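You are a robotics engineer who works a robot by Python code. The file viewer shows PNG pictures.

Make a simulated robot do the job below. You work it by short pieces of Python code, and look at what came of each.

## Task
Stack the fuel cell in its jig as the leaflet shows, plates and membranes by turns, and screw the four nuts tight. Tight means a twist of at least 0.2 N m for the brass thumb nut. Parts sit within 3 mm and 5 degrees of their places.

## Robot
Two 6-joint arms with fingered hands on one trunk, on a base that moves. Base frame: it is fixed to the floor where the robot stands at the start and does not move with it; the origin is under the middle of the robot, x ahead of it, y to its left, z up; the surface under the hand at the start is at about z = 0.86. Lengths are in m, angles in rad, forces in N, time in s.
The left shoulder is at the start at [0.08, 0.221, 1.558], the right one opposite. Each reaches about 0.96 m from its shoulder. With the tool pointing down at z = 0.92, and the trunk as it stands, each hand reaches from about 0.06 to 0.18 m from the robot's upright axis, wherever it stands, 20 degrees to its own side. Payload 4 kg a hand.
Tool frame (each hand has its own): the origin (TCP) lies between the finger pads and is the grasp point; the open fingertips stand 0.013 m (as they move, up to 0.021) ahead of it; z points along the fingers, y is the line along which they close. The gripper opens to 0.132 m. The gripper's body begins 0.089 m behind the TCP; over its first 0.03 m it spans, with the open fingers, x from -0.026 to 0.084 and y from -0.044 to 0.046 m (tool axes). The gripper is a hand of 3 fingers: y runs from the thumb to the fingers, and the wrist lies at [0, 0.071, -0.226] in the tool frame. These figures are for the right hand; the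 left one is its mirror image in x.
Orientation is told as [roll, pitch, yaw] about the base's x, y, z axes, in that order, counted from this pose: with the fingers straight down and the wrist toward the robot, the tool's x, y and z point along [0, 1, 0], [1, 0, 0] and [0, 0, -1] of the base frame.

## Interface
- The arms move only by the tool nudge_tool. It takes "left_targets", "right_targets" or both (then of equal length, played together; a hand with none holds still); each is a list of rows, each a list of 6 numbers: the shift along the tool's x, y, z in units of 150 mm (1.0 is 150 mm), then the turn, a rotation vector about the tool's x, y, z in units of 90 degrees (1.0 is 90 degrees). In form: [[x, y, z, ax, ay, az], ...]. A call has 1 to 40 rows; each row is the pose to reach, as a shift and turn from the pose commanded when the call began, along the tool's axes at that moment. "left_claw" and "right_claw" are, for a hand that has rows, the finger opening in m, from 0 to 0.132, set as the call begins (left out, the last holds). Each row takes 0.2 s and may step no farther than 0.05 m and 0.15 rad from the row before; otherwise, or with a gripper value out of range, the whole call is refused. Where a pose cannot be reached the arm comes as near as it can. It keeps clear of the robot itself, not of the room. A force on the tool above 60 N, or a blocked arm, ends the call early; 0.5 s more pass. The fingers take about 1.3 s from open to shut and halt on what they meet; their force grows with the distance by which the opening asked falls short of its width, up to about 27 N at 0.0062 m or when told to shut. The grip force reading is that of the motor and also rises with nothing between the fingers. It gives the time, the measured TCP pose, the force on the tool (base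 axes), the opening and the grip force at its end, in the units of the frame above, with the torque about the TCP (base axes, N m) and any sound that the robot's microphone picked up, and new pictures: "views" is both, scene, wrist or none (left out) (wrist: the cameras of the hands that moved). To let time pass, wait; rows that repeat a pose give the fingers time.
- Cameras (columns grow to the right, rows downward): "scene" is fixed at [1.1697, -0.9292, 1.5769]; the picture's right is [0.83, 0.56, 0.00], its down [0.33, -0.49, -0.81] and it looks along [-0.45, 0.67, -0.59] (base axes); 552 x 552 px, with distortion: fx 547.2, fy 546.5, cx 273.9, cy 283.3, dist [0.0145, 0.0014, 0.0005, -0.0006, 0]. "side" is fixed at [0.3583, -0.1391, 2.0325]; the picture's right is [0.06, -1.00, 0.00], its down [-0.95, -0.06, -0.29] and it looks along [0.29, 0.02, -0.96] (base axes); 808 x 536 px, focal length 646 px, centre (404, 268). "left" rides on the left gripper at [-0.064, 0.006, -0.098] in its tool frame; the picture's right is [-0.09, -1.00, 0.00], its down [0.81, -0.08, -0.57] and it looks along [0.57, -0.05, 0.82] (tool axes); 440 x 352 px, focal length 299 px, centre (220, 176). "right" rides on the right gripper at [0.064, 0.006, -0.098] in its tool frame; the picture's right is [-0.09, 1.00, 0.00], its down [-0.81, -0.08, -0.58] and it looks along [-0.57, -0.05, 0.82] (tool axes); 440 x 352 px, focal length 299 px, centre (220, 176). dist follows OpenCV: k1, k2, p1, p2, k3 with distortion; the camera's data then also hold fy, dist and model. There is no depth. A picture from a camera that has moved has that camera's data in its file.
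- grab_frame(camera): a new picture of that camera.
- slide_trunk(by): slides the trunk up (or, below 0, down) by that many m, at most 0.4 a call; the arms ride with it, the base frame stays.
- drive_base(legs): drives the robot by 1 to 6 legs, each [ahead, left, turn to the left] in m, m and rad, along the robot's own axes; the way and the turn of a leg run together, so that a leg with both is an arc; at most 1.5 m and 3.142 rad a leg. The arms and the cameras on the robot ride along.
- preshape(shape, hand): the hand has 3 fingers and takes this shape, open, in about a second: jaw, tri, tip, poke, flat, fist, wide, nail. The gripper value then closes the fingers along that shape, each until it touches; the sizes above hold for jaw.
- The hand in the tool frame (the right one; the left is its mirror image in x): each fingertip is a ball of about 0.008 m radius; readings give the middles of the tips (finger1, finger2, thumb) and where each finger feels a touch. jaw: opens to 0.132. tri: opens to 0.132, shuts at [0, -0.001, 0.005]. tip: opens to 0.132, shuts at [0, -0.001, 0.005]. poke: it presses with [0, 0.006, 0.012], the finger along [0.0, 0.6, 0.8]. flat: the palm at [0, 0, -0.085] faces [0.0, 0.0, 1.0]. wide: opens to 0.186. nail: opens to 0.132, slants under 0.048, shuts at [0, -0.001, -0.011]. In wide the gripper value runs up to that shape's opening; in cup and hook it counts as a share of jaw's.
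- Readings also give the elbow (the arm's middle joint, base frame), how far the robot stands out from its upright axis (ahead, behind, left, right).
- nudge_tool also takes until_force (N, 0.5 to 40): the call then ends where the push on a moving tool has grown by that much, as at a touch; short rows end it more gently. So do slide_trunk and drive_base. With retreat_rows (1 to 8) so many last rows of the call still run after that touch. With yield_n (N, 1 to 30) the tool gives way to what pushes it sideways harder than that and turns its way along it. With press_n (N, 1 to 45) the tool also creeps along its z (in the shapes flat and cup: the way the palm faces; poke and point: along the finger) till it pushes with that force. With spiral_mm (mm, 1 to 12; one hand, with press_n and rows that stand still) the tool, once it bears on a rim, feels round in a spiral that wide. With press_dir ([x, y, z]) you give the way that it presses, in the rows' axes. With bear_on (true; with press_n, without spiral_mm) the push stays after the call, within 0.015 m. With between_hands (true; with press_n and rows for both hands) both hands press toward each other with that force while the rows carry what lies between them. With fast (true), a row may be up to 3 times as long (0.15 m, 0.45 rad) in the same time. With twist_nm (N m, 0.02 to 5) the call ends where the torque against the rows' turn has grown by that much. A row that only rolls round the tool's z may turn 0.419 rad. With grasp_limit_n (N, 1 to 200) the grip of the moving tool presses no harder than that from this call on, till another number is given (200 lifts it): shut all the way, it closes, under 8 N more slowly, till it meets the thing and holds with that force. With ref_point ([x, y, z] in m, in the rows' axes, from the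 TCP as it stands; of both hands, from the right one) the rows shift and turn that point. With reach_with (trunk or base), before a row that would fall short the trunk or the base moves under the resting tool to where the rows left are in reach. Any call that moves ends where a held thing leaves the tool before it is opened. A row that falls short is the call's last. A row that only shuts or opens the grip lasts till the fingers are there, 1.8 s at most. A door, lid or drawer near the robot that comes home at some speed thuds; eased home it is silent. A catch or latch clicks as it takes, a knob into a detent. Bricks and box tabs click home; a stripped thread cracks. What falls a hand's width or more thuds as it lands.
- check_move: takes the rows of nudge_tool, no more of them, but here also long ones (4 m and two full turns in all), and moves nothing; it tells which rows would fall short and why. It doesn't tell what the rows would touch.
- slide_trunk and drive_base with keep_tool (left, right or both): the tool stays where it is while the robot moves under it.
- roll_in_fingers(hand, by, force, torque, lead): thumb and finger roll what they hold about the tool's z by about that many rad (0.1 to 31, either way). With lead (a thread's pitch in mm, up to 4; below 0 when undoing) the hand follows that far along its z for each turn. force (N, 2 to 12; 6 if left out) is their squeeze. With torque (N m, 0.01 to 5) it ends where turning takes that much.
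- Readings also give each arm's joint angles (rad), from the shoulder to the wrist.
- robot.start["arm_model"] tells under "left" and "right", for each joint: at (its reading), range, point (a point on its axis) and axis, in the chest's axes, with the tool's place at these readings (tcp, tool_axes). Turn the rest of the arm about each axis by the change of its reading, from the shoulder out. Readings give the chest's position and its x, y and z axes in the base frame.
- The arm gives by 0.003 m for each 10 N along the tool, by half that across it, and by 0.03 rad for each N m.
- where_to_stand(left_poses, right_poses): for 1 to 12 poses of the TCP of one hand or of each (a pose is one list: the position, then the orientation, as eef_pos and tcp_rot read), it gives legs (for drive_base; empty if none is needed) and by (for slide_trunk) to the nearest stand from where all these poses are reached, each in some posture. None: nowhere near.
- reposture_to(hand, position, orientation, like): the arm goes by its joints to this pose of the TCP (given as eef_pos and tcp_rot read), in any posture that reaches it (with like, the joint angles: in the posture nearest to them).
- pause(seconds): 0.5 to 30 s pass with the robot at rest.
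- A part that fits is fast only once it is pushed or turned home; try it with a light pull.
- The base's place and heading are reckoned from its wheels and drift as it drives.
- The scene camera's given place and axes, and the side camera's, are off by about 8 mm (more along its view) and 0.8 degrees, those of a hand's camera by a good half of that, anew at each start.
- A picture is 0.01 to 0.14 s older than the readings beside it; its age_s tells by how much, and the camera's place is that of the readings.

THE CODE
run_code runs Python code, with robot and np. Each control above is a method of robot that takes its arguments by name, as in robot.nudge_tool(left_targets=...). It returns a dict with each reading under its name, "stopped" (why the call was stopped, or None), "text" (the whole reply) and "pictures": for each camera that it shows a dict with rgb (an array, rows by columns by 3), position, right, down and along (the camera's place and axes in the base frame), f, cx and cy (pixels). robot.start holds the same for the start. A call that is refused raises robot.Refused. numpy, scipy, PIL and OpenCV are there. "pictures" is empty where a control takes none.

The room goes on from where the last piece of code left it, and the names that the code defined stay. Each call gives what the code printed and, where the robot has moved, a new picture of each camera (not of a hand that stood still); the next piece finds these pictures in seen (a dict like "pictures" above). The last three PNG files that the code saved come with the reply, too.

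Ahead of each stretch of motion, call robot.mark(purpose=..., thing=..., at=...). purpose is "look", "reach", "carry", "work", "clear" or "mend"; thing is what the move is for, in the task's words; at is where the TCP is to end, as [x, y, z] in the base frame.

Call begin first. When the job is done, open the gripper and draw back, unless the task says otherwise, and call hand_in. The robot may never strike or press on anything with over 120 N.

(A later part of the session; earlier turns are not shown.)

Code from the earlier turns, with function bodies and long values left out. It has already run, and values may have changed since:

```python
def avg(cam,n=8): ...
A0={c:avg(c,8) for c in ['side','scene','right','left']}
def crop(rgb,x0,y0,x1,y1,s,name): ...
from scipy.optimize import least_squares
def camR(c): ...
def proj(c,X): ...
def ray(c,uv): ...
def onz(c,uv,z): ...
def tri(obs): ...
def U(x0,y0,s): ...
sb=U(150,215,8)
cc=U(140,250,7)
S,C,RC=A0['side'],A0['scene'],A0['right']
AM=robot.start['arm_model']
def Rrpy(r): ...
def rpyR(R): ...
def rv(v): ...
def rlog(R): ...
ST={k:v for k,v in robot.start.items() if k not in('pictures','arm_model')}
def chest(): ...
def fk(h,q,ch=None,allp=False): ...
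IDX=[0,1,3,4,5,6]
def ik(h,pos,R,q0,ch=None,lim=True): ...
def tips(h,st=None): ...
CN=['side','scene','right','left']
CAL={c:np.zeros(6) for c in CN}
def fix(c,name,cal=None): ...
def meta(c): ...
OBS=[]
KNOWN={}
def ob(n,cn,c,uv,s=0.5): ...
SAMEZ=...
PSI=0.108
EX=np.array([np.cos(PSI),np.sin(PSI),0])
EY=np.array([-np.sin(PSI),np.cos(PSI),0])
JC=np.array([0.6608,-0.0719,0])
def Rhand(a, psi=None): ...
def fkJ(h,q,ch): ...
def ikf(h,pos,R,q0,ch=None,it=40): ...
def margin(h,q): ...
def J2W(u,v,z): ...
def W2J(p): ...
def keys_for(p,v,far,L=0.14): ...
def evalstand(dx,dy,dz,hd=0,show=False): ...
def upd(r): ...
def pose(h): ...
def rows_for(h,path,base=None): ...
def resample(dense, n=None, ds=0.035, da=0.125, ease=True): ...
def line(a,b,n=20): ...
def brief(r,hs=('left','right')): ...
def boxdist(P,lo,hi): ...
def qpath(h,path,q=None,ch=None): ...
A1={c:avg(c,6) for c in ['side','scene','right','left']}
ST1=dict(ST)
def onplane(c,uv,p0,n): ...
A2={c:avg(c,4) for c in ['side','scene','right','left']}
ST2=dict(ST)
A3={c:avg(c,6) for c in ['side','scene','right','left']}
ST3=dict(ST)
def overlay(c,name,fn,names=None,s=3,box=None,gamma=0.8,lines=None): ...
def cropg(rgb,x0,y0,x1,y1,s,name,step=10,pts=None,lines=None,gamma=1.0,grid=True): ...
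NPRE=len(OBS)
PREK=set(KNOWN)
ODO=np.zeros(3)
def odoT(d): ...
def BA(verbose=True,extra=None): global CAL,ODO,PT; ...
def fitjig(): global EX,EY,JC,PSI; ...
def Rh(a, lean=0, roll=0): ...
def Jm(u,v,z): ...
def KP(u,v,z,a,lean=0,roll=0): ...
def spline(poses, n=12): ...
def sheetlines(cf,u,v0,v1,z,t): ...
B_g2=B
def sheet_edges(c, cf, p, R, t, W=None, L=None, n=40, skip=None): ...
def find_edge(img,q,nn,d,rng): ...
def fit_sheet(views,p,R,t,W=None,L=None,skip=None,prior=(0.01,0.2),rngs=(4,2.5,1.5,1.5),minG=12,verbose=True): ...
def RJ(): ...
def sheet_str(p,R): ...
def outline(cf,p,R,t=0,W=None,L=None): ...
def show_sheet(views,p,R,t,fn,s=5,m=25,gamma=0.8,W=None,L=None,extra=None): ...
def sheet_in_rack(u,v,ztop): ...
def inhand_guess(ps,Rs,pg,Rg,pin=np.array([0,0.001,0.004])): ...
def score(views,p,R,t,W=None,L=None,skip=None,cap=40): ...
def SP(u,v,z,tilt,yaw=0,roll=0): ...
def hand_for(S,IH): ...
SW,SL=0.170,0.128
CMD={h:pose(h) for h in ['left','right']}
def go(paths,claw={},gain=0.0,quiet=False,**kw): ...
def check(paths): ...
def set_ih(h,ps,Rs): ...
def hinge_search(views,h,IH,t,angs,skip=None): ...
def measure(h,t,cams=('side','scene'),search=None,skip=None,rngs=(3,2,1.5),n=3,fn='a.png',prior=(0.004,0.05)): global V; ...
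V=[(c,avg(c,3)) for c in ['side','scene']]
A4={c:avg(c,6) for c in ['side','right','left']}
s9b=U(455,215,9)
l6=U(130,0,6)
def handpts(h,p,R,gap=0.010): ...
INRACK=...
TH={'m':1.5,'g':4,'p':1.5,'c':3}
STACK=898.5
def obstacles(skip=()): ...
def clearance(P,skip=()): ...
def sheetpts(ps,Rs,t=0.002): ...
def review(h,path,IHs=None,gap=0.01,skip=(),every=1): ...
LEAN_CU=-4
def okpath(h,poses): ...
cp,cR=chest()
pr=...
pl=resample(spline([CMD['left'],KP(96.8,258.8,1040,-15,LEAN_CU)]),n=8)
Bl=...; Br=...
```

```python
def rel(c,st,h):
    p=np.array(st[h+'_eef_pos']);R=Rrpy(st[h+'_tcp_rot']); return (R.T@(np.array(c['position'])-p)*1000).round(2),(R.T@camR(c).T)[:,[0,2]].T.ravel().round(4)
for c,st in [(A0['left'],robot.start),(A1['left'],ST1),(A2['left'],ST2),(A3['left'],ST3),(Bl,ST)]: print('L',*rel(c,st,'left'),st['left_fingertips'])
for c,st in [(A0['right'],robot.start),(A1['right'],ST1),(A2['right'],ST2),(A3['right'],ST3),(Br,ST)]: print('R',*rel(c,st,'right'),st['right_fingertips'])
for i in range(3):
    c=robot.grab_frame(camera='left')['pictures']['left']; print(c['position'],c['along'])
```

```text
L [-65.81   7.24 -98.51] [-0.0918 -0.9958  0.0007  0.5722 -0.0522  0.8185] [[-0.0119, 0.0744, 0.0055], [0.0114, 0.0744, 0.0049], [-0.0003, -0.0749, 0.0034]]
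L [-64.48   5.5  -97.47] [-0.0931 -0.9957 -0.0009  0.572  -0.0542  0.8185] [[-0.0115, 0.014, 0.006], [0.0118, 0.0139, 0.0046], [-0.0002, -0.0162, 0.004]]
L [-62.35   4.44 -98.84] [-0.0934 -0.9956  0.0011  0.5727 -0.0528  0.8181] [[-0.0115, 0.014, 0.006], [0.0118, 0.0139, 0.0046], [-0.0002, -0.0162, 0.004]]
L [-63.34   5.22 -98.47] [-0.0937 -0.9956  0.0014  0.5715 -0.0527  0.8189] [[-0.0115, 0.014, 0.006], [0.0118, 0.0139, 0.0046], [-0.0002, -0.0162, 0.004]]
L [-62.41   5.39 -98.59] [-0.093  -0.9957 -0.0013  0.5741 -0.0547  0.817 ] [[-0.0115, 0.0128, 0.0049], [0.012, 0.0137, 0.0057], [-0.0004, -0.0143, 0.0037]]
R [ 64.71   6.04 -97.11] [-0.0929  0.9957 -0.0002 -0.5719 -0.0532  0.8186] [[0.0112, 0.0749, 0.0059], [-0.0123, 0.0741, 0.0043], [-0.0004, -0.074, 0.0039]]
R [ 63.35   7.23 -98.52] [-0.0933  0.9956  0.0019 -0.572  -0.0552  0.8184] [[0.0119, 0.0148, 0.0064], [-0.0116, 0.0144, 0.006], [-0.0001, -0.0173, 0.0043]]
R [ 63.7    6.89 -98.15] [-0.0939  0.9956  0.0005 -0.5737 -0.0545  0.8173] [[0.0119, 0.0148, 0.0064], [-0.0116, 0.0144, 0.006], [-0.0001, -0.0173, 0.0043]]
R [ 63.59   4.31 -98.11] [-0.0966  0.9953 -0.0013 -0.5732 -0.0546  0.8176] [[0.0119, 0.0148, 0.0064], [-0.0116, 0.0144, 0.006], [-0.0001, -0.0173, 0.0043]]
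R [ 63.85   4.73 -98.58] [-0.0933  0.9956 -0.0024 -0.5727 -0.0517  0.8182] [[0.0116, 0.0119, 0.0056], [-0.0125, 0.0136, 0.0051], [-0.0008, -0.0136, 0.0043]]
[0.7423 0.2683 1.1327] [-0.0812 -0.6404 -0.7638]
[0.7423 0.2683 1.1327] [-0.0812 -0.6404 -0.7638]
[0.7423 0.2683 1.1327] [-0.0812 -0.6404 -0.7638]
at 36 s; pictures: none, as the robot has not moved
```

```python
def camtool(h):
    s=1 if h=='right' else -1
    al=np.array([-s*0.5725,-0.0535,0.8182]); al/=np.linalg.norm(al); rt=np.array([-0.0933,s*0.9956,0]); rt-=al*(rt@al); rt/=np.linalg.norm(rt)
    return np.array([s*0.0638,0.0058,-0.0982]),np.array([rt,np.cross(al,rt),al])
def tcp_from(c,h):
    pc,Rc=camtool(h); R=camR(c).T@Rc; return np.array(c['position'])-R@pc,R
def truepose(h): return tcp_from(robot.grab_frame(camera=h)['pictures'][h],h)
for nm,c,h in [('A2',A2['left'],'left'),('A3',A3['left'],'left'),('A4',A4['left'],'left'),('Bl',Bl,'left'),('A2',A2['right'],'right'),('A3',A3['right'],'right'),('Bg2',B_g2,'right'),('A4',A4['right'],'right'),('Br',Br,'right')]:
    p,R=tcp_from(c,h); print(nm,h,(W2J(p)*1000).round(2),(RJ().T@R[:,2]).round(4),(RJ().T@R[:,0]).round(4))
for h in CMD: print('CMD',h,(W2J(CMD[h][0])*1000).round(2),(RJ().T@CMD[h][1][:,2]).round(4),(RJ().T@CMD[h][1][:,0]).round(4), 'fk',(W2J(fk(h,ST[h+'_joint angles'])[0])*1000).round(2))
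def tipmodel(h,g):
    s=1 if h=='right' else -1; z=0.0052
    return np.array([[s*0.0117,g/2+0.0077,z],[-s*0.0117,g/2+0.0077,z],[0,-g/2-0.0090,0.004]])
def tipsW(h,c,g): p,R=tcp_from(c,h); return p+tipmodel(h,g)@R.T
# rebuild the known fingertip points from the camera poses
for sfx,Aa,gl,gr in [('',A0,0.132,0.132),('b',A1,0.0144,0.015),('c',A3,0.0144,0.015)]:
    for n,p in zip(['Lf1','Lf2','Lt'],tipsW('left',Aa['left'],gl)): KNOWN[n+sfx]=(p,0.0003)
    for n,p in zip(['Rf1','Rf2','Rt'],tipsW('right',Aa['right'],gr)): KNOWN[n+sfx]=(p,0.0003)
f5=U(130,40,5)
for n,p in zip(['Lf1d','Lf2d','Ltd'],tipsW('left',Bl,0.010)): KNOWN[n]=(p,0.0003)
for n,p in zip(['Rf1d','Rf2d','Rtd'],tipsW('right',Br,0.0094)): KNOWN[n]=(p,0.0003)
for n,uv in dict(Lf1d=(238,423),Lf2d=(230,678),Ltd=(587,587)).items(): ob(n,'left',Bl,f5(*uv),1.2)
for n,uv in dict(Rf1d=(657,499),Rf2d=(666,722),Rtd=(358,640)).items(): ob(n,'right',Br,f5(*uv),1.2)
for n,uv in dict(cu2tabL=(434,311),cu2tabR=(409,593),cu2rootL=(506,210),cu2topR=(417,923),cu1topR=(229,871),cu1tabL=(122,243),cu1rootL=(231,152),rodFLt=(207,980)).items(): ob(n,'left',Bl,f5(*uv),0.6)
for n,uv in dict(cu2tabL=(553,371),cu2rootL=(554,312),cu1tabL=(267,341),cu1rootL=(294,288)).items(): ob(n,'left',A4['left'],l6(*uv),0.6)
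ob('cu2tabL','side',S,sb(446,98)); ob('cu2tabR','side',S,sb(577,92)); ob('cu1tabL','side',S,sb(440,220))
for n,uv in dict(m1tabR=(535,385),m1tabL=(546,630),m2tabR=(193,385),m3tabL=(5,628)).items(): ob(n,'right',Br,f5(*uv),0.6)
for n,uv in dict(m1tabR=(1101,896),m1tabL=(940,903),m2tabR=(1081,723),m3tabL=(908,587)).items(): ob(n,'side',S,s9b(*uv))
ob('m1tabR','scene',C,cc(251,309)); ob('m1tabL','scene',C,cc(318,251))
f4=U(110,0,4)
for n,uv in dict(pinNt=(170,362),rodNLt=(288,940),bpNL=(637,980)).items(): ob(n,'right',A4['right'],f4(*uv),0.7)
g5=U(120,20,5)
for n,uv in dict(g2topL=(617,1168),g1topL=(822,1117),boltFR=(484,890)).items(): ob(n,'right',B_g2,g5(*uv),0.6)
SAMEZ.append(['cu2tabL','cu2tabR','cu1tabL','m1tabR','m1tabL','m2tabR','m3tabL']); SAMEZ[6]+=['cu2rootL','cu1rootL']
JC0,PSI0=JC.copy(),PSI
s=BA(); fitjig(); print(JC-JC0,PSI-PSI0)
for n in ['bpFL','bpNL','rodFLt','rodNLt','rodFRt','rodNRt','pinFt','pinNt','cu2tabL','cu2tabR','cu1tabL','m1tabR','m1tabL','cu2topR','g1topL','g1topR','p1topR','p1topL','nut1']: print(n,(W2J(PT[n])*1000).round(1))
```

```text
A2 left [  91.57  254.02 1321.65] [-0.      0.0008 -1.    ] [ 0.0019 -1.     -0.0008]
A3 left [  90.66  257.78 1103.09] [-0.0004  0.0002 -1.    ] [ 0.0022 -1.     -0.0002]
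A4 left [  90.65  257.22 1100.11] [-0.0003 -0.0003 -1.    ] [ 0.0012 -1.      0.0003]
Bl left [  98.18  258.11 1040.86] [-0.2568 -0.0698 -0.9639] [ 0.0176 -0.9976  0.0675]
A2 right [  77.68 -259.83 1295.15] [ 0.0038  0.0036 -1.    ] [ 0.0071 -1.     -0.0035]
A3 right [  79.95 -257.   1075.98] [ 0.0019  0.0011 -1.    ] [ 0.0054 -1.     -0.0011]
Bg2 right [  87.38 -256.86 1012.47] [-0.209   0.0887 -0.9739] [-0.0196 -0.9961 -0.0865]
A4 right [-94.95   4.25 921.4 ] [ 0.9685  0.0785 -0.2361] [ 0.071  -0.9967 -0.0401]
Br right [ -81.8  -313.55 1045.3 ] [ 0.1403  0.0006 -0.9901] [ 0.0026 -1.     -0.0002]
CMD left [  97.14  259.23 1040.2 ] [-0.2583 -0.0688 -0.9636] [ 0.0177 -0.9976  0.0665] fk [  93.26  257.88 1042.4 ]
CMD right [ -82.8  -313.56 1045.4 ] [ 0.1408  0.0002 -0.99  ] [ 0.0014 -1.     -0.    ] fk [ -87.03 -315.71 1047.49]
side [ 2.8803 -5.505   1.9384] [-0.1589 -0.0802  0.0078]
scene [ 5.0443 -7.9033 -8.4665] [-0.3159  0.1866  0.1959]
right [-4.9111 -2.2811 -8.7635] [ 0.1602  0.1656 -0.0596]
left [3.4691 1.3411 3.8204] [ 0.2518 -0.0203  0.2726]
odo [1.0574 0.9643 1.9826]
  big rodNLt scene [ 0.6 -1.2]
  big cu2topR scene [-0.4  1.2]
  big rodFRt right [-0.4  1.9]
  big Lf1b left [-3.9  0.6]
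  big Lf2b left [-4.4  2.4]
  big Ltb left [2.  3.8]
  big rodNLt right [ 0.7 -2. ]
  big g2topL right [0.5 1.2]
  big boltFR right [1.6 1.2]
[[ 0.661  -0.071   0.8942]
 [ 0.6609 -0.0708  0.8833]
 [ 0.6608 -0.0708  0.9528]] [np.float64(0.10877341765825065), np.float64(0.10807588546166888), np.float64(0.10710391725156158)]
[-0.0001 -0.0001  0.    ] 0.002112709952519151
bpFL [ 63.1 105.9 894.3]
bpNL [-63.1 106.1 894.3]
rodFLt [ 45.   89.6 952.7]
rodNLt [-45.   89.8 952.8]
rodFRt [ 45.2 -90.3 952.6]
rodNRt [-45.6 -88.9 953. ]
pinFt [ 68.9  28.  945.9]
pinNt [-68.9 -26.4 945.6]
cu2tabL [  94.5  272.9 1022. ]
cu2tabR [  94.8  245.  1022.1]
cu1tabL [  67.8  273.1 1022. ]
m1tabR [ -82.7 -327.3 1022.1]
m1tabL [ -82.2 -300.  1021.9]
cu2topR [ 94.7 174.2 998.2]
g1topL [  54.6 -174.9  997.5]
g1topR [  54.2 -342.6  998. ]
p1topR [-93.4 175.2 997.9]
p1topL [-94.3 343.4 997.9]
nut1 [ -97.5 -402.2  875.9]
at 36 s; pictures: none, as the robot has not moved
```

```python
import re
def toolcam(h,cal=None):
    pc,Rc=camtool(h); c=dict(position=pc,right=Rc[0],down=Rc[1],along=Rc[2],f=298.7,cx=220.,cy=176.); return fix(c,h,cal)
GAPS={'':{'left':0.132,'right':0.132},'b':{'left':0.0144,'right':0.015},'d':{'left':0.010,'right':0.0094}}
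TIPOBS=[]; keep=[]; npre=0
for j,o in enumerate(OBS):
    m=re.fullmatch(r'([LR])(f1|f2|t)([bcd]?)',o[0])
    if m and o[1] in('left','right'): TIPOBS.append((o[1],tipmodel(o[1],GAPS[m[3]][o[1]])[['f1','f2','t'].index(m[2])],o[3],o[4]))
    else: keep.append(o); npre+=j<NPRE
OBS[:]=keep; NPRE=npre
for sfx,Aa,st,gl,gr in [('',A0,robot.start,0.132,0.132),('b',A1,ST1,0.0144,0.015),('c',A3,ST3,0.0144,0.015)]:
    for h,g,L in [('left',gl,'L'),('right',gr,'R')]:
        P=0.5*(tipsW(h,Aa[h],g)+np.array(st[h+'_eef_pos'])+tipmodel(h,g)@Rrpy(st[h+'_tcp_rot']).T)
        for n,p in zip(['f1','f2','t'],P): KNOWN[L+n+sfx]=(p,0.0008)
def BA(verbose=True):
    global CAL,PT,ODO
    cnt={}
    for o in OBS: cnt.setdefault(o[0],[]).append(o)
    names=[n for n in cnt if len(cnt[n])>1 or n in KNOWN]
    X0=[KNOWN[n][0] if n in KNOWN else PT[n] if n in PT else tri([(fix(o[2],o[1]),o[3]) for o in cnt[n]])[0] for n in names]
    ix={n:i for i,n in enumerate(names)}
    O=[o+(j<NPRE and o[1] in('left','right'),) for j,o in enumerate(OBS) if o[0] in ix]
    groups={}
    for j,o in enumerate(O): groups.setdefault((o[1],o[5],tuple(np.round(o[2]['position'],5)),tuple(np.round(o[2]['along'],5))),[]).append(j)
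    G=[(g,js,[ix[O[j][0]] for j in js],np.array([O[j][3] for j in js])) for g,js in groups.items()]; sg=np.array([o[4] for o in O])[:,None]
    HV={k:i for i,k in enumerate([g[0] for g in G if g[0][0] in('left','right')])}; n0=27+6*len(HV)
    TO={h:[t for t in TIPOBS if t[0]==h] for h in('left','right')}
    def f(x,det=False):
        cal={c:x[6*i:6*i+6] for i,c in enumerate(CN)}; Rz,tz=odoT(x[24:27]); NV=x[27:n0].reshape(-1,6); P=x[n0:].reshape(-1,3); r=[]; E=np.zeros((len(O),2))
        for g,js,ii,uv in G:
            X=P[ii]
            if g[1]: X=(X-tz)@Rz
            E[js]=proj(fix(O[js[0]][2],g[0],{g[0]:cal[g[0]]+(NV[HV[g]] if g in HV else 0)}),X)-uv
        Et=[(proj(toolcam(h,cal),[t[1] for t in TO[h]])-np.array([t[2] for t in TO[h]])) for h in TO]
        if det: return E,Et,NV
        r+=[(e/np.array([t[3] for t in TO[h]])[:,None]).ravel() for e,h in zip(Et,TO)]
        r.append((E/sg).ravel()); r.append(x[24:27]/np.array([.003,.003,.005])); r.append((NV/np.array([.0008]*3+[.0015]*3)).ravel())
        for c in CN:
            k=1 if c in('side','scene') else 0.55
            r.append(cal[c]/(k*np.array([.006,.006,.010,.010,.010,.010])))
        for n in names:
            if n in KNOWN: r.append((P[ix[n]]-(Rz@KNOWN[n][0]+tz if n in PREK else KNOWN[n][0]))/KNOWN[n][1])
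        for g in SAMEZ:
            z=P[[ix[n] for n in g if n in ix],2]; r.append((z-z.mean())/0.0003)
        return np.concatenate(r)
    s=least_squares(f,np.r_[np.concatenate([CAL[c] for c in CN]),ODO,np.zeros(6*len(HV)),np.ravel(X0)],loss='soft_l1',f_scale=2,x_scale=0.01,max_nfev=25)
    CAL={c:s.x[6*i:6*i+6] for i,c in enumerate(CN)}; ODO=s.x[24:27]; PT={n:s.x[n0+3*i:n0+3+3*i] for n,i in ix.items()}
    E,Et,NV=f(s.x,True)
    if verbose:
        for c in CN: print(c,CAL[c][:3]*1000,np.degrees(CAL[c][3:]))
        print('odo',ODO*1000); print([e.round(1).tolist() for e in Et]); print((NV*1000).round(1))
        for o,e in zip(O,E):
            if np.abs(e).max()>2*o[4]: print('  big',o[0],o[1],e.round(1))
s=BA(); fitjig(); print(JC-JC0,PSI-PSI0)
for n in ['bpFL','bpNL','rodFLt','rodNLt','rodFRt','rodNRt','pinFt','pinNt','cu2tabL','cu2tabR','cu1tabL','m1tabR','m1tabL','cu2topR','g1topL','g1topR','p1topR','p1topL','nut1']: print(n,(W2J(PT[n])*1000).round(1))
def handcam(h,c=None,P=None):
    # the hand camera placed by the tracked hand pose
    p,R=P or CMD[h]; t=toolcam(h); q=dict(t); q['position']=p+R@t['position']
    for k in('right','down','along'): q[k]=R@t[k]
    return q
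for h,L in [('left',[(434,311),(409,593)]),('right',[(535,385),(546,630)])]:
    print(h,'CMD',(W2J(CMD[h][0])*1000).round(1),[(W2J(onz(handcam(h),f5(*uv),1.022))*1000).round(1) for uv in L])
```

```text
side [ 3.2433 -5.5686  1.7944] [-0.1441 -0.0562 -0.0112]
scene [ 4.2158 -7.6964 -8.042 ] [-0.3267  0.1515  0.1814]
right [-5.4089 -2.4433 -8.4401] [ 0.1677  0.0382 -0.1104]
left [3.2568 1.7739 3.1632] [ 0.1578 -0.0798  0.1893]
odo [0.8629 0.7639 1.3025]
[[[4.4, -5.5], [1.2, -1.6], [-3.7, -0.8], [-4.2, 0.5], [-4.6, 2.3], [2.4, 3.9], [1.8, -1.6], [2.4, -1.2], [-1.1, 0.0]], [[0.3, -3.1], [0.5, -2.4], [0.6, -2.2], [0.4, 0.0], [0.8, 0.7], [-2.1, 3.4], [-0.2, -1.5], [-1.2, -0.6], [-0.0, 0.6]]]
[[ 0.3 -0.1  0.  -0.2 -0.1 -0.1]
 [ 0.2  0.2 -0.2  0.2 -0.1  0.1]
 [-0.4  0.1 -0.1  0.2  1.5 -0.8]
 [-0.2  0.3 -0.5  0.4  0.6  0.4]
 [-0.2 -0.2 -0.3 -0.  -0.3  0.4]
 [-0.2  0.   0.3 -0.1 -0.4  0.1]
 [ 0.1 -0.5  0.1 -0.5 -0.2  0.1]
 [ 0.2  0.2  0.1  0.1 -0.1 -0.1]
 [ 0.4  0.2 -0.   0.1 -0.2  0. ]
 [ 0.6 -0.4  0.5 -0.5 -0.4 -0.1]
 [ 0.6  1.  -0.   0.8 -0.9  0. ]]
  big rodNLt scene [ 0.6 -1.1]
  big cu2topR scene [-0.3  1.1]
  big rodFRt right [-0.1  1.8]
[[ 0.6609 -0.0709  0.8937]
 [ 0.6608 -0.0705  0.8831]
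 [ 0.6607 -0.0708  0.9523]] [np.float64(0.10775848725939352), np.float64(0.10781392607894882), np.float64(0.10662353326081656)]
[-0.0002  0.0001  0.    ] 0.0015269520284117433
bpFL [ 63.  106.1 893.7]
bpNL [-62.8 106.  893.6]
rodFLt [ 44.9  89.7 952.3]
rodNLt [-45.   89.8 952.3]
rodFRt [ 45.3 -90.3 952.2]
rodNRt [-45.6 -89.2 952.4]
pinFt [ 68.8  27.9 945.7]
pinNt [-68.9 -26.7 944.9]
cu2tabL [  94.6  273.1 1021.8]
cu2tabR [  94.8  245.3 1021.8]
cu1tabL [  67.7  273.2 1021.8]
m1tabR [ -82.6 -327.3 1021.8]
m1tabL [ -82.1 -300.1 1021.7]
cu2topR [ 94.7 174.3 998. ]
g1topL [  54.4 -174.2  997.9]
g1topR [  54.3 -342.8  998. ]
p1topR [-93.5 175.2 998. ]
p1topL [-94.5 343.5 997.9]
nut1 [ -97.5 -402.1  875.7]
left CMD [  97.7  259.  1040.2] [array([  93.6,  274. , 1022. ]), array([  93.8,  246.2, 1022. ])]
right CMD [ -83.1 -313.5 1045.4] [array([ -83.3, -327.4, 1022. ]), array([ -82.7, -300.6, 1022. ])]
at 36 s; pictures: none, as the robot has not moved
```

```python
STACK=898.2
tg=KP(97.0,260.0,1013.2,-15,LEAN_CU)
r=go({'left':resample(line(CMD['left'],tg),n=4)},until_force=6)
if not r['stopped']:
    tg=KP(96.0,260.0,1013.2,-15,LEAN_CU)
    r=go({'left':[tg]*3},claw={'left':0.0}); GR=CMD['left']
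    if len(r.get('left_touch',[]))==3:
        robot.mark(purpose="carry",thing="copper plate",at=list(map(float,Jm(-80,0,922))))
        K=[tg,KP(96,260,1021,-14,LEAN_CU),KP(95.3,260,1034,-6,LEAN_CU),KP(95,260,1070,-3,LEAN_CU)]
        path=resample(spline(K),n=6); r=go({'left':path+[path[-1]]*3})
```

```text
t 37.4 stopped: None
  left J [  98.7  260.  1012.9] err [ 1.7 -0.  -0.3] [ 0.1   0.01 -0.13] F [0.0, 0.4, 0.6] M [0.01, 0.03, 0.01] gap 0.0104 grip 0.0 q [-0.25  0.84  1.24 -0.1  -1.65 -2.78]
t 39.2 stopped: None
  left J [  96.7  260.3 1012.1] err [ 0.7  0.3 -1.1] [ 0.1   0.01 -0.13] F [-0.4, 0.5, -0.7] M [-0.01, -0.04, 0.01] gap 0.0001 grip 27.4 q [-0.26  0.84  1.24 -0.1  -1.65 -2.78]
  | left_touch: [[-0.0106, 0.0017, 0.003], [0.0115, 0.0028, 0.0046], [-0.0001, 0.0006, 0.0035]]
t 41.4 stopped: None
  left J [  97.1  259.2 1070.6] err [ 2.1 -0.8  0.6] [0.05 0.15 0.01] F [-1.0, 0.0, -3.5] M [-0.01, 0.02, 0.04] gap 0.0001 grip 26.8 q [-0.29  0.8   1.5  -0.18 -1.66 -2.8 ]
  | left_touch: [[-0.0111, 0.0017, 0.0038], [0.0121, 0.0021, 0.004], [0.0001, 0.0007, 0.0042]]
at 41 s; pictures: scene, left, side
```

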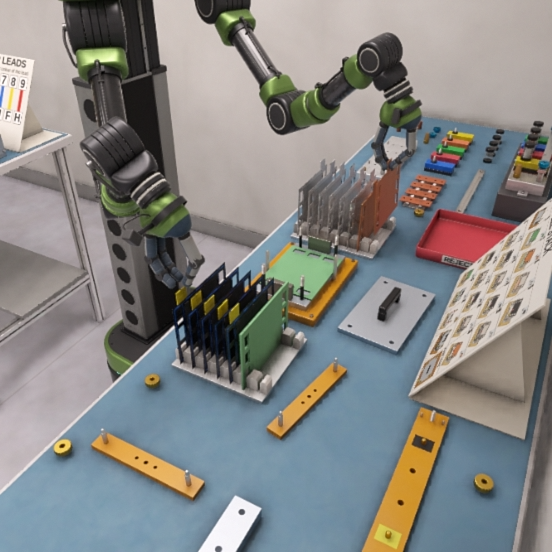

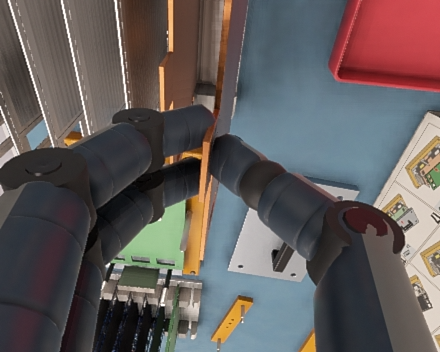

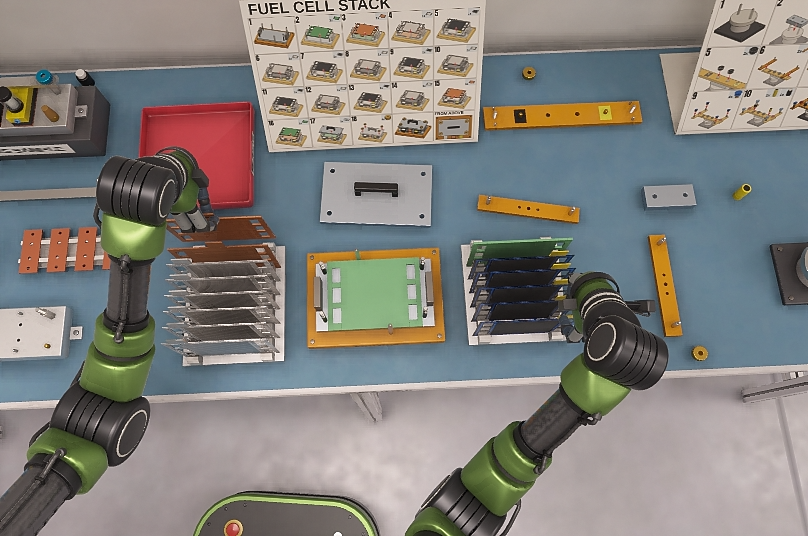

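```python
def hinge(IH,deg,pin=np.array([0,0.001,0.004])):
    Rd=rv(np.array([1.,0,0])*np.radians(deg)); return pin+Rd@(IH[0]-pin),Rd@IH[1]
def relang(IH): return np.degrees(np.arctan2(-IH[1][1,0],IH[1][2,0]))
def FE(u,v,z,tilt,yaw=0,roll=0):
    # sheet pose from the middle of its far edge
    p,R=SP(u,v,z,tilt,yaw,roll); return p-R[:,0]*SL/2,R
TH['c']=2.0
IH=inhand_guess(*sheet_in_rack(94,260.0,998.0),*GR); print(IH,relang(IH))
IHc=hinge(IH,3); IHd=hinge(IH,-4); print(relang(IHc))
del INRACK['cu2']
K=[CMD['left'],hand_for(FE(112,200,966,83),IHc),hand_for(FE(112,75,974,67),hinge(IH,0)),hand_for(FE(63,0,968,49),IHd)]
path=resample(spline(K),ds=0.026,da=0.08); review('left',path,hinge(IH,-2),gap=0.001); check({'left':path})
for tl_,zz in [(49,899),(30,899),(9,899)]: print(qpath('left',[path[-1],hand_for(FE(63,0,zz,tl_),IHd)])[-1])
```

```text
(array([-0.0056,  0.001 ,  0.0794]), array([[-0.0698, -0.9976, -0.    ],
       [ 0.    ,  0.    , -1.    ],
       [ 0.9976, -0.0698, -0.    ]])) -2.5407975010246607e-15
2.999999999999998
0 [  96.  254. 1076.] [-0.29  0.81  1.48 -0.19 -1.65 -2.79] marg 0.21 j5  hand (44.1, 'cu1tab') (14.9, 'cu1')
1 [  97.  240. 1089.] [-0.31  0.83  1.48 -0.21 -1.65 -2.78] marg 0.22 j5  hand (56.5, 'cu1tab') (19.9, 'cu1')
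2 [  97.  220. 1103.] [-0.35  0.85  1.48 -0.25 -1.63 -2.76] marg 0.24 j5  hand (71.0, 'cu1tab') (25.9, 'cu1')
3 [  95.  196. 1109.] [-0.4   0.85  1.49 -0.3  -1.6  -2.74] marg 0.27 j5  hand (82.2, 'cu1tab') (29.5, 'cu1tab')
4 [  91.  171. 1108.] [-0.45  0.83  1.49 -0.35 -1.55 -2.7 ] marg 0.30 j5  hand (93.6, 'cu1tab') (29.8, 'cu1tab')
5 [  84.  147. 1108.] [-0.5   0.82  1.5  -0.41 -1.51 -2.67] marg 0.34 j5  hand (96.1, 'cu1') (30.9, 'cu1tab')
6 [  77.  123. 1108.] [-0.56  0.8   1.51 -0.48 -1.46 -2.63] marg 0.38 j5  hand (100.9, 'cu1') (30.8, 'cu1')
7 [  68.  100. 1107.] [-0.61  0.78  1.51 -0.56 -1.41 -2.58] marg 0.42 j5  hand (110.5, 'cu1') (29.1, 'cu1')
8 [  58.   77. 1107.] [-0.67  0.76  1.52 -0.64 -1.36 -2.53] marg 0.47 j5  hand (123.5, 'p6') (29.2, 'cu1')
9 [  46.   57. 1105.] [-0.73  0.73  1.53 -0.73 -1.31 -2.48] marg 0.53 j5  hand (135.0, 'p6') (38.5, 'cu1')
10 [  30.   40. 1100.] [-0.79  0.7   1.54 -0.83 -1.26 -2.41] marg 0.59 j5  hand (134.4, 'rod4590') (37.6, 'pinF')
11 [  12.   25. 1093.] [-0.85  0.65  1.55 -0.94 -1.22 -2.34] marg 0.66 j5  hand (135.4, 'rod4590') (31.6, 'pinF')
12 [  -8.   12. 1086.] [-0.9   0.61  1.55 -1.06 -1.19 -2.26] marg 0.74 j5  hand (130.0, 'pinN') (26.1, 'pinF')
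13 [ -23.    4. 1080.] [-0.95  0.58  1.55 -1.15 -1.17 -2.2 ] marg 0.81 j5  hand (118.9, 'pinN') (24.5, 'pinF')
14 [ -31.    0. 1077.] [-0.97  0.56  1.55 -1.19 -1.16 -2.16] marg 0.84 j5  hand (114.4, 'pinN') (24.2, 'rod4590')
every row is in reach
[-0.967   0.4988  1.4461 -1.2644 -1.1025 -1.9879  0.    ]
[-1.0593  0.3888  1.2942 -1.7895 -1.1023 -1.5356  0.    ]
[-1.0859  0.4825  0.7389 -2.2966 -1.4405 -1.0162  0.    ]
at 41 s; pictures: scene, side
```

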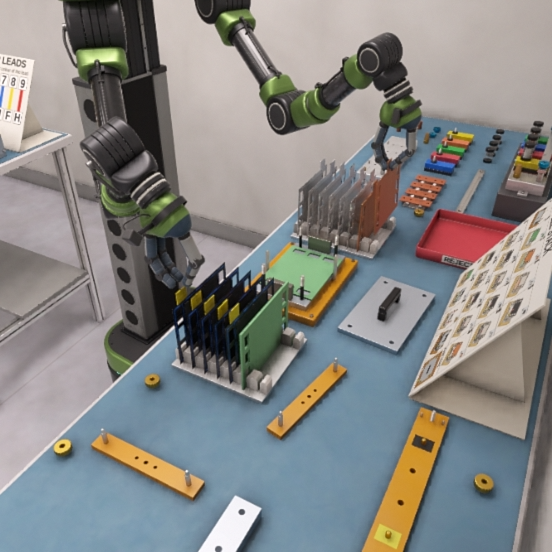

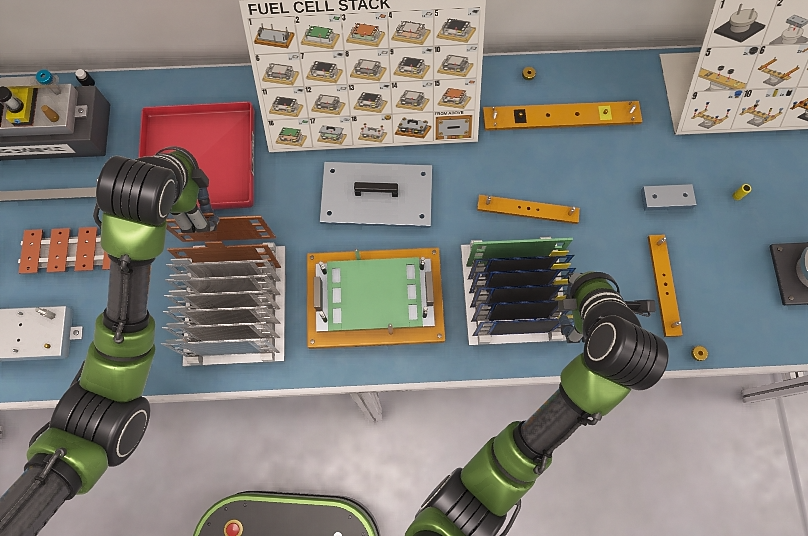

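```python
r=go({'left':path+[path[-1]]*2})
def skip_tab(vt):
    return lambda name,k,X: k==0 and abs(X[1]*1000-vt)<24
ps,Rs=measure('left',0.002,search=np.arange(-20,8,0.75),skip=skip_tab(0))
def far_str(ps,Rs): return (W2J(ps+Rs[:,0]*SL/2)*1000).round(1)
IH=set_ih('left',ps,Rs); print('far edge',far_str(ps,Rs),'rel',relang(IH),IH[0])
```

```text
t 45.1 stopped: None
  left J [ -30.8   -1.3 1077. ] err [-0.1 -1.3  0.1] [ 0.18  0.07 -0.09] F [0.6, -0.8, -5.4] M [-0.06, 0.13, 0.02] gap 0.0001 grip 26.6 q [-0.97  0.56  1.56 -1.19 -1.16 -2.17]
  | left_touch: [[-0.0121, 0.0017, 0.0055], [0.0111, 0.0024, 0.0049], [-0.0004, -0.0021, 0.0018]]
expected centre [  24.9    0.  1019.9] yaw 0.01 tilt 45.01 roll -0.27
hinge angle -17.75
   side [(0, 10, 0.47), (1, 33, 0.35), (2, 27, -0.01), (3, 30, -0.25)]
   scene [(0, 19, -0.28), (1, 37, -0.08), (2, 34, -0.18), (3, 40, 0.04)]
fit      centre [   6.8   -2.6 1006.5] yaw -1.63 tilt 64.24 roll -0.59
far edge [ 34.6  -3.4 948.8] rel -19.27095219465653 [-0.0028  0.0232  0.0763]
at 45 s; pictures: scene, left, side, a.png
```

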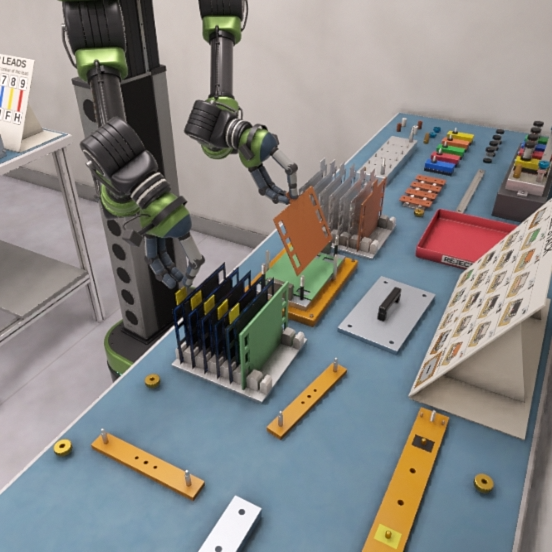

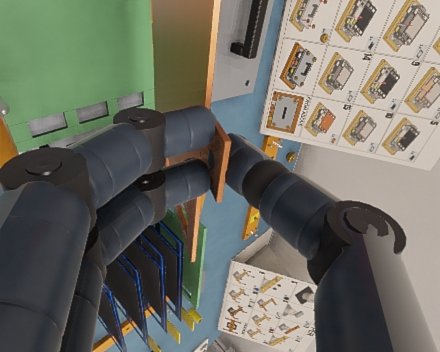

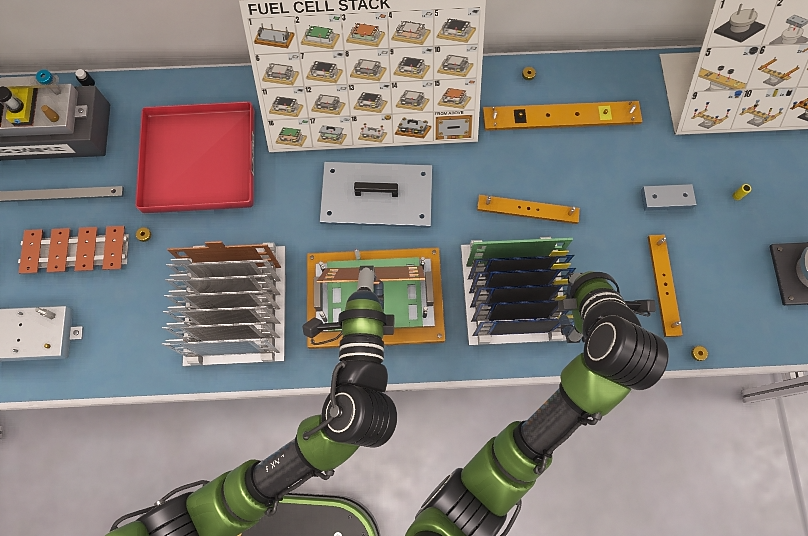

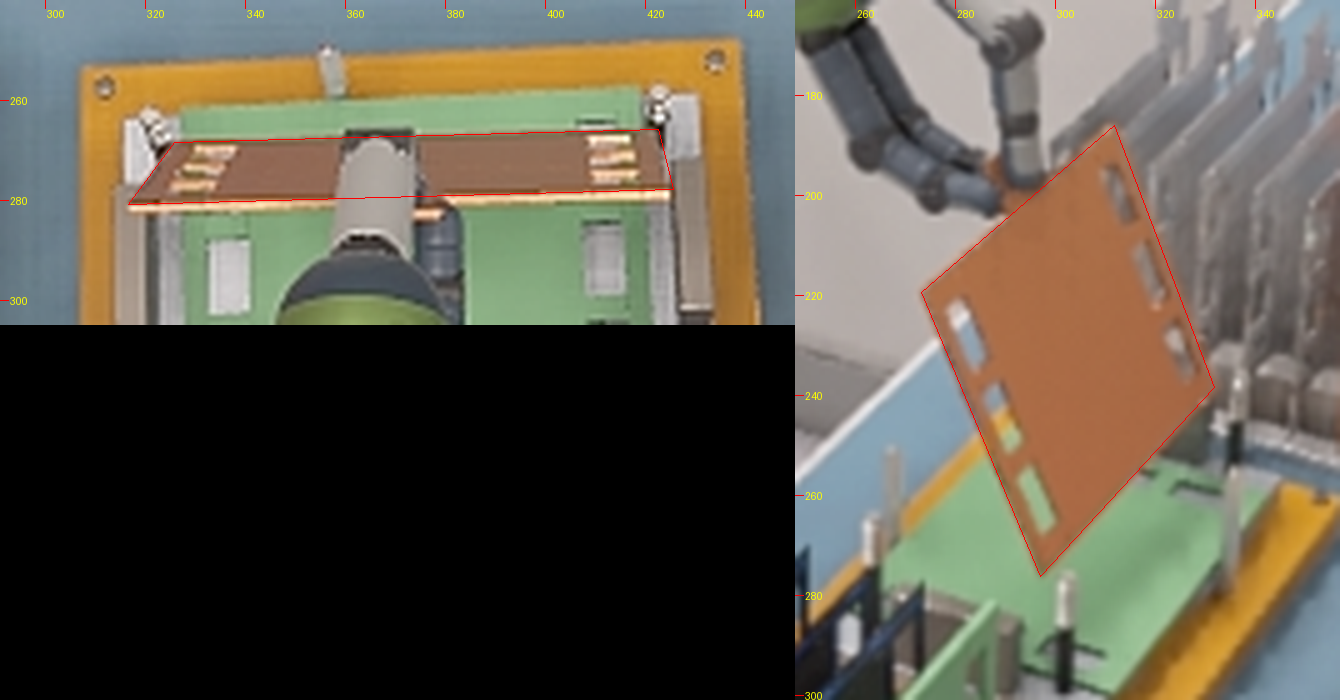

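```python
TH['c']=3.0
ps,Rs=fit_sheet(V,ps,Rs,0.003,rngs=(2,1.5),skip=skip_tab(0),prior=(0.004,0.05)); print(sheet_str(ps,Rs),far_str(ps,Rs)); IH=set_ih('left',ps,Rs)
tg=hand_for(FE(30,0,920,64,0.05),IH)
path=resample(line(CMD['left'],tg),n=5); review('left',path,IH,gap=0.001)
r=go({'left':path+[tg]})
ps,Rs=measure('left',0.003,search=np.arange(-5,5,0.75),skip=skip_tab(0))
IH=set_ih('left',ps,Rs); print('far edge',far_str(ps,Rs),'rel',relang(IH),IH[0])
```

```text
side [(0, 10, 0.81), (1, 22, 0.65), (2, 29, -0.02), (3, 30, -0.22)]
   scene [(0, 24, -0.06), (1, 37, 0.02), (2, 34, -0.23), (3, 40, 0.03)]
centre [   6.7   -2.5 1006.6] yaw -1.81 tilt 64.08 roll -1.13 [ 34.7  -3.4 949.1]
0 [ -31.    0. 1074.] [-0.96  0.56  1.55 -1.19 -1.16 -2.16] marg 0.84 j5  hand (111.2, 'pinN') (6.1, 'rod4590')
1 [ -32.    0. 1067.] [-0.97  0.55  1.54 -1.2  -1.16 -2.14] marg 0.85 j4  hand (104.3, 'pinN') (6.9, 'rod4590')
2 [ -34.    1. 1058.] [-0.97  0.54  1.53 -1.22 -1.16 -2.12] marg 0.85 j4  hand (95.2, 'pinN') (7.2, 'blockR')
3 [ -35.    1. 1051.] [-0.97  0.53  1.52 -1.23 -1.15 -2.1 ] marg 0.85 j4  hand (88.4, 'pinN') (6.7, 'blockR')
4 [ -36.    1. 1048.] [-0.97  0.53  1.52 -1.23 -1.15 -2.1 ] marg 0.85 j4  hand (85.2, 'pinN') (7.0, 'blockR')
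t 46.6 stopped: None
  left J [ -36.7    0.6 1046.8] err [-1.1 -0.8 -0.9] [ 0.17 -0.01 -0.04] F [0.2, -0.6, -4.7] M [0.03, 0.14, 0.0] gap 0.0001 grip 27.2 q [-0.98  0.53  1.52 -1.24 -1.16 -2.1 ]
  | left_touch: [[-0.0125, 0.0018, 0.0059], [0.0109, 0.0021, 0.0061], [0.0003, -0.0021, 0.0013]]
expected centre [  1.9  -0.  977.5] yaw 0.05 tilt 64.00 roll 0.00
hinge angle -0.5
   side [(0, 18, 0.05), (1, 39, 0.04), (2, 33, 0.55), (3, 40, 0.01)]
   scene [(0, 22, -0.25), (1, 36, -0.19), (2, 38, -0.11), (3, 40, 0.06)]
fit      centre [  1.2   1.7 976.8] yaw 0.25 tilt 64.19 roll 0.27
far edge [ 29.    1.8 919.2] rel -19.308206961144737 [-0.0046  0.0243  0.076 ]
at 47 s; pictures: scene, left, side, a.png
```

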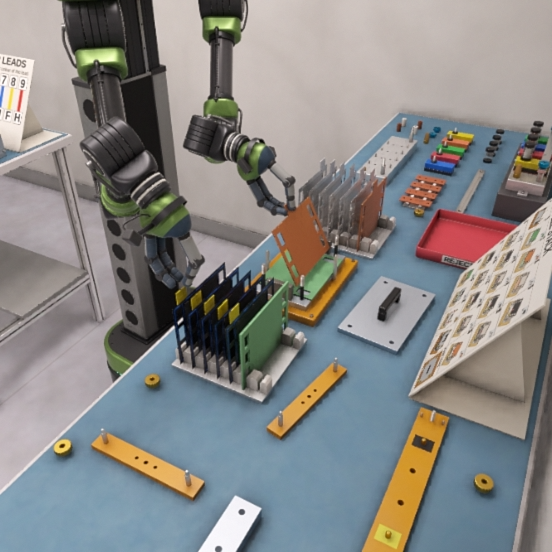

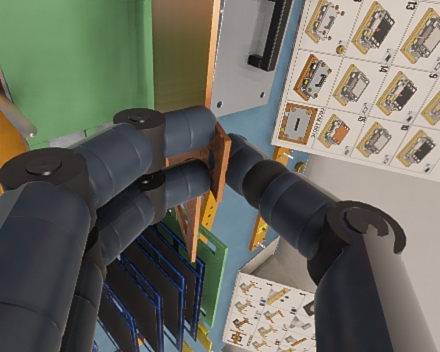

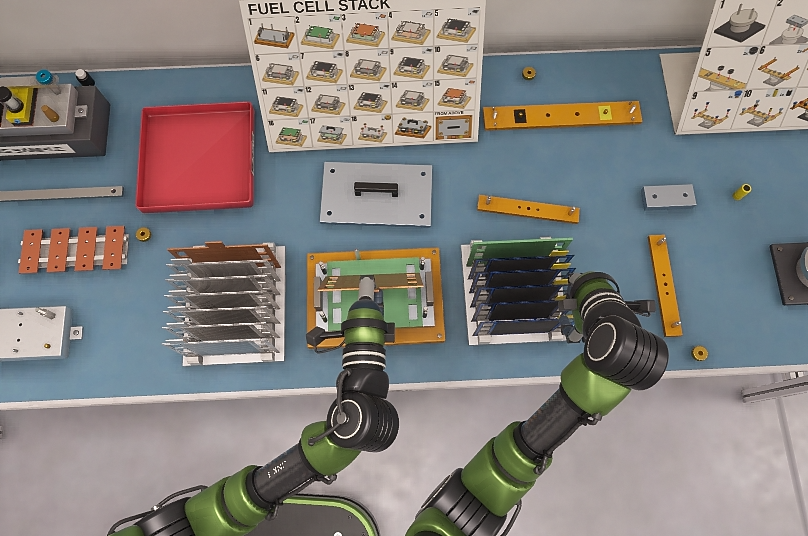

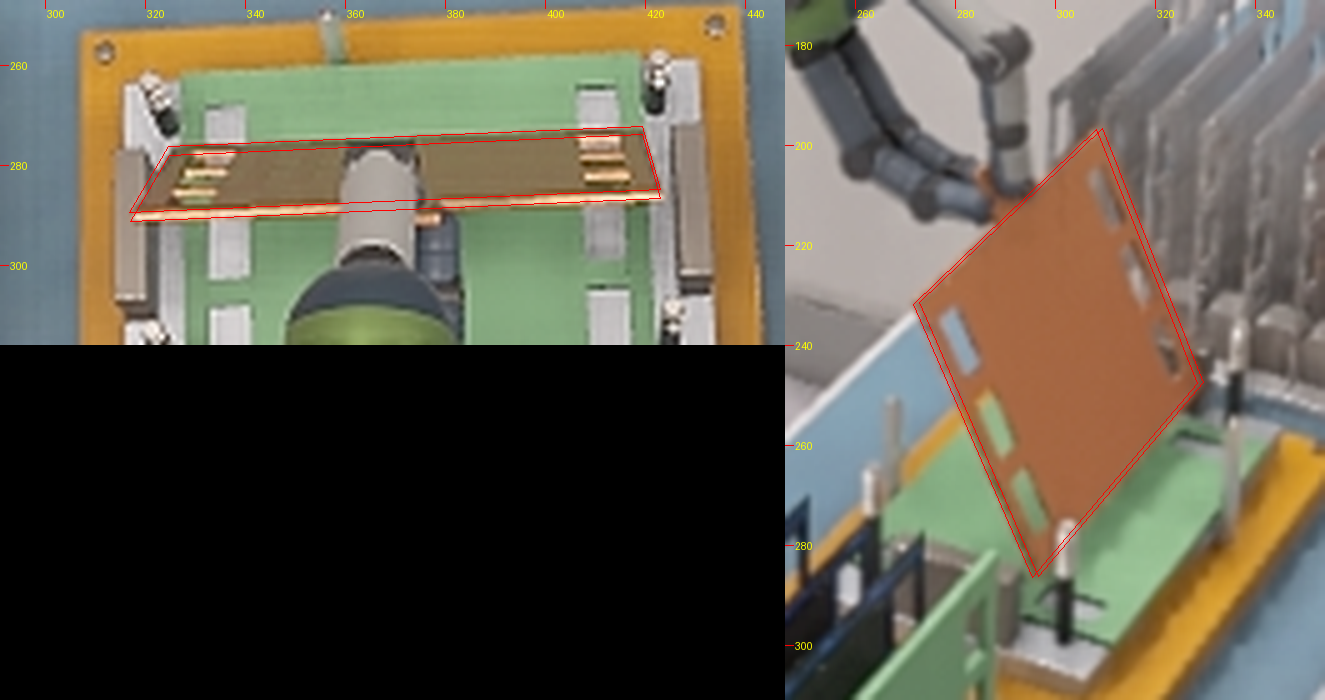

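```python
SW=0.1694
ps,Rs=fit_sheet(V,ps,Rs,0.003,rngs=(2,1.5),skip=skip_tab(0),prior=(0.004,0.05)); print(sheet_str(ps,Rs),far_str(ps,Rs)); IH=set_ih('left',ps,Rs)
K=[CMD['left'],hand_for(FE(40,0.1,912,64.2,0.05),IH),hand_for(FE(61,0.1,903,64.2,0.05),IH)]
path=resample(spline(K),n=7,ease=False)
r=go({'left':path+[path[-1]]},until_force=4)
ps,Rs=measure('left',0.003,search=np.arange(-8,5,0.75),skip=skip_tab(0))
print('far edge',far_str(ps,Rs),'rel',relang(set_ih('left',ps,Rs)))
```

```text
side [(0, 18, 0.0), (1, 39, 0.07), (2, 31, 0.31), (3, 40, 0.0)]
   scene [(0, 22, -0.24), (1, 36, -0.18), (2, 36, -0.25), (3, 40, 0.07)]
centre [  1.2   1.4 976.8] yaw 0.20 tilt 64.19 roll 0.27 [ 29.1   1.5 919.2]
t 48.5 stopped: None
  left J [  -2.9   -0.7 1031. ] err [ 0.8 -0.8 -0.5] [-0.03  0.04 -0.05] F [0.2, 0.7, -4.3] M [-0.03, 0.16, 0.0] gap 0.0001 grip 27.3 q [-0.94  0.56  1.42 -1.24 -1.1  -2.04]
  | left_touch: [[-0.0123, 0.0022, 0.0064], [0.0125, 0.0023, 0.0054], [-0.0002, -0.0011, 0.0027]]
expected centre [ 33.1   0.1 960.6] yaw 0.05 tilt 64.20 roll 0.00
hinge angle -0.5
   side [(0, 26, -0.05), (1, 23, 0.18), (2, 35, -0.05), (3, 23, -0.28)]
   scene [(0, 22, -0.03), (1, 33, -0.1), (2, 37, 0.15), (3, 33, 0.06)]
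fit      centre [ 33.3  -1.4 961.7] yaw 2.87 tilt 65.36 roll 2.77
far edge [ 59.9  -0.1 903.5] rel -20.50004691451911
at 48 s; pictures: scene, left, side, a.png
```

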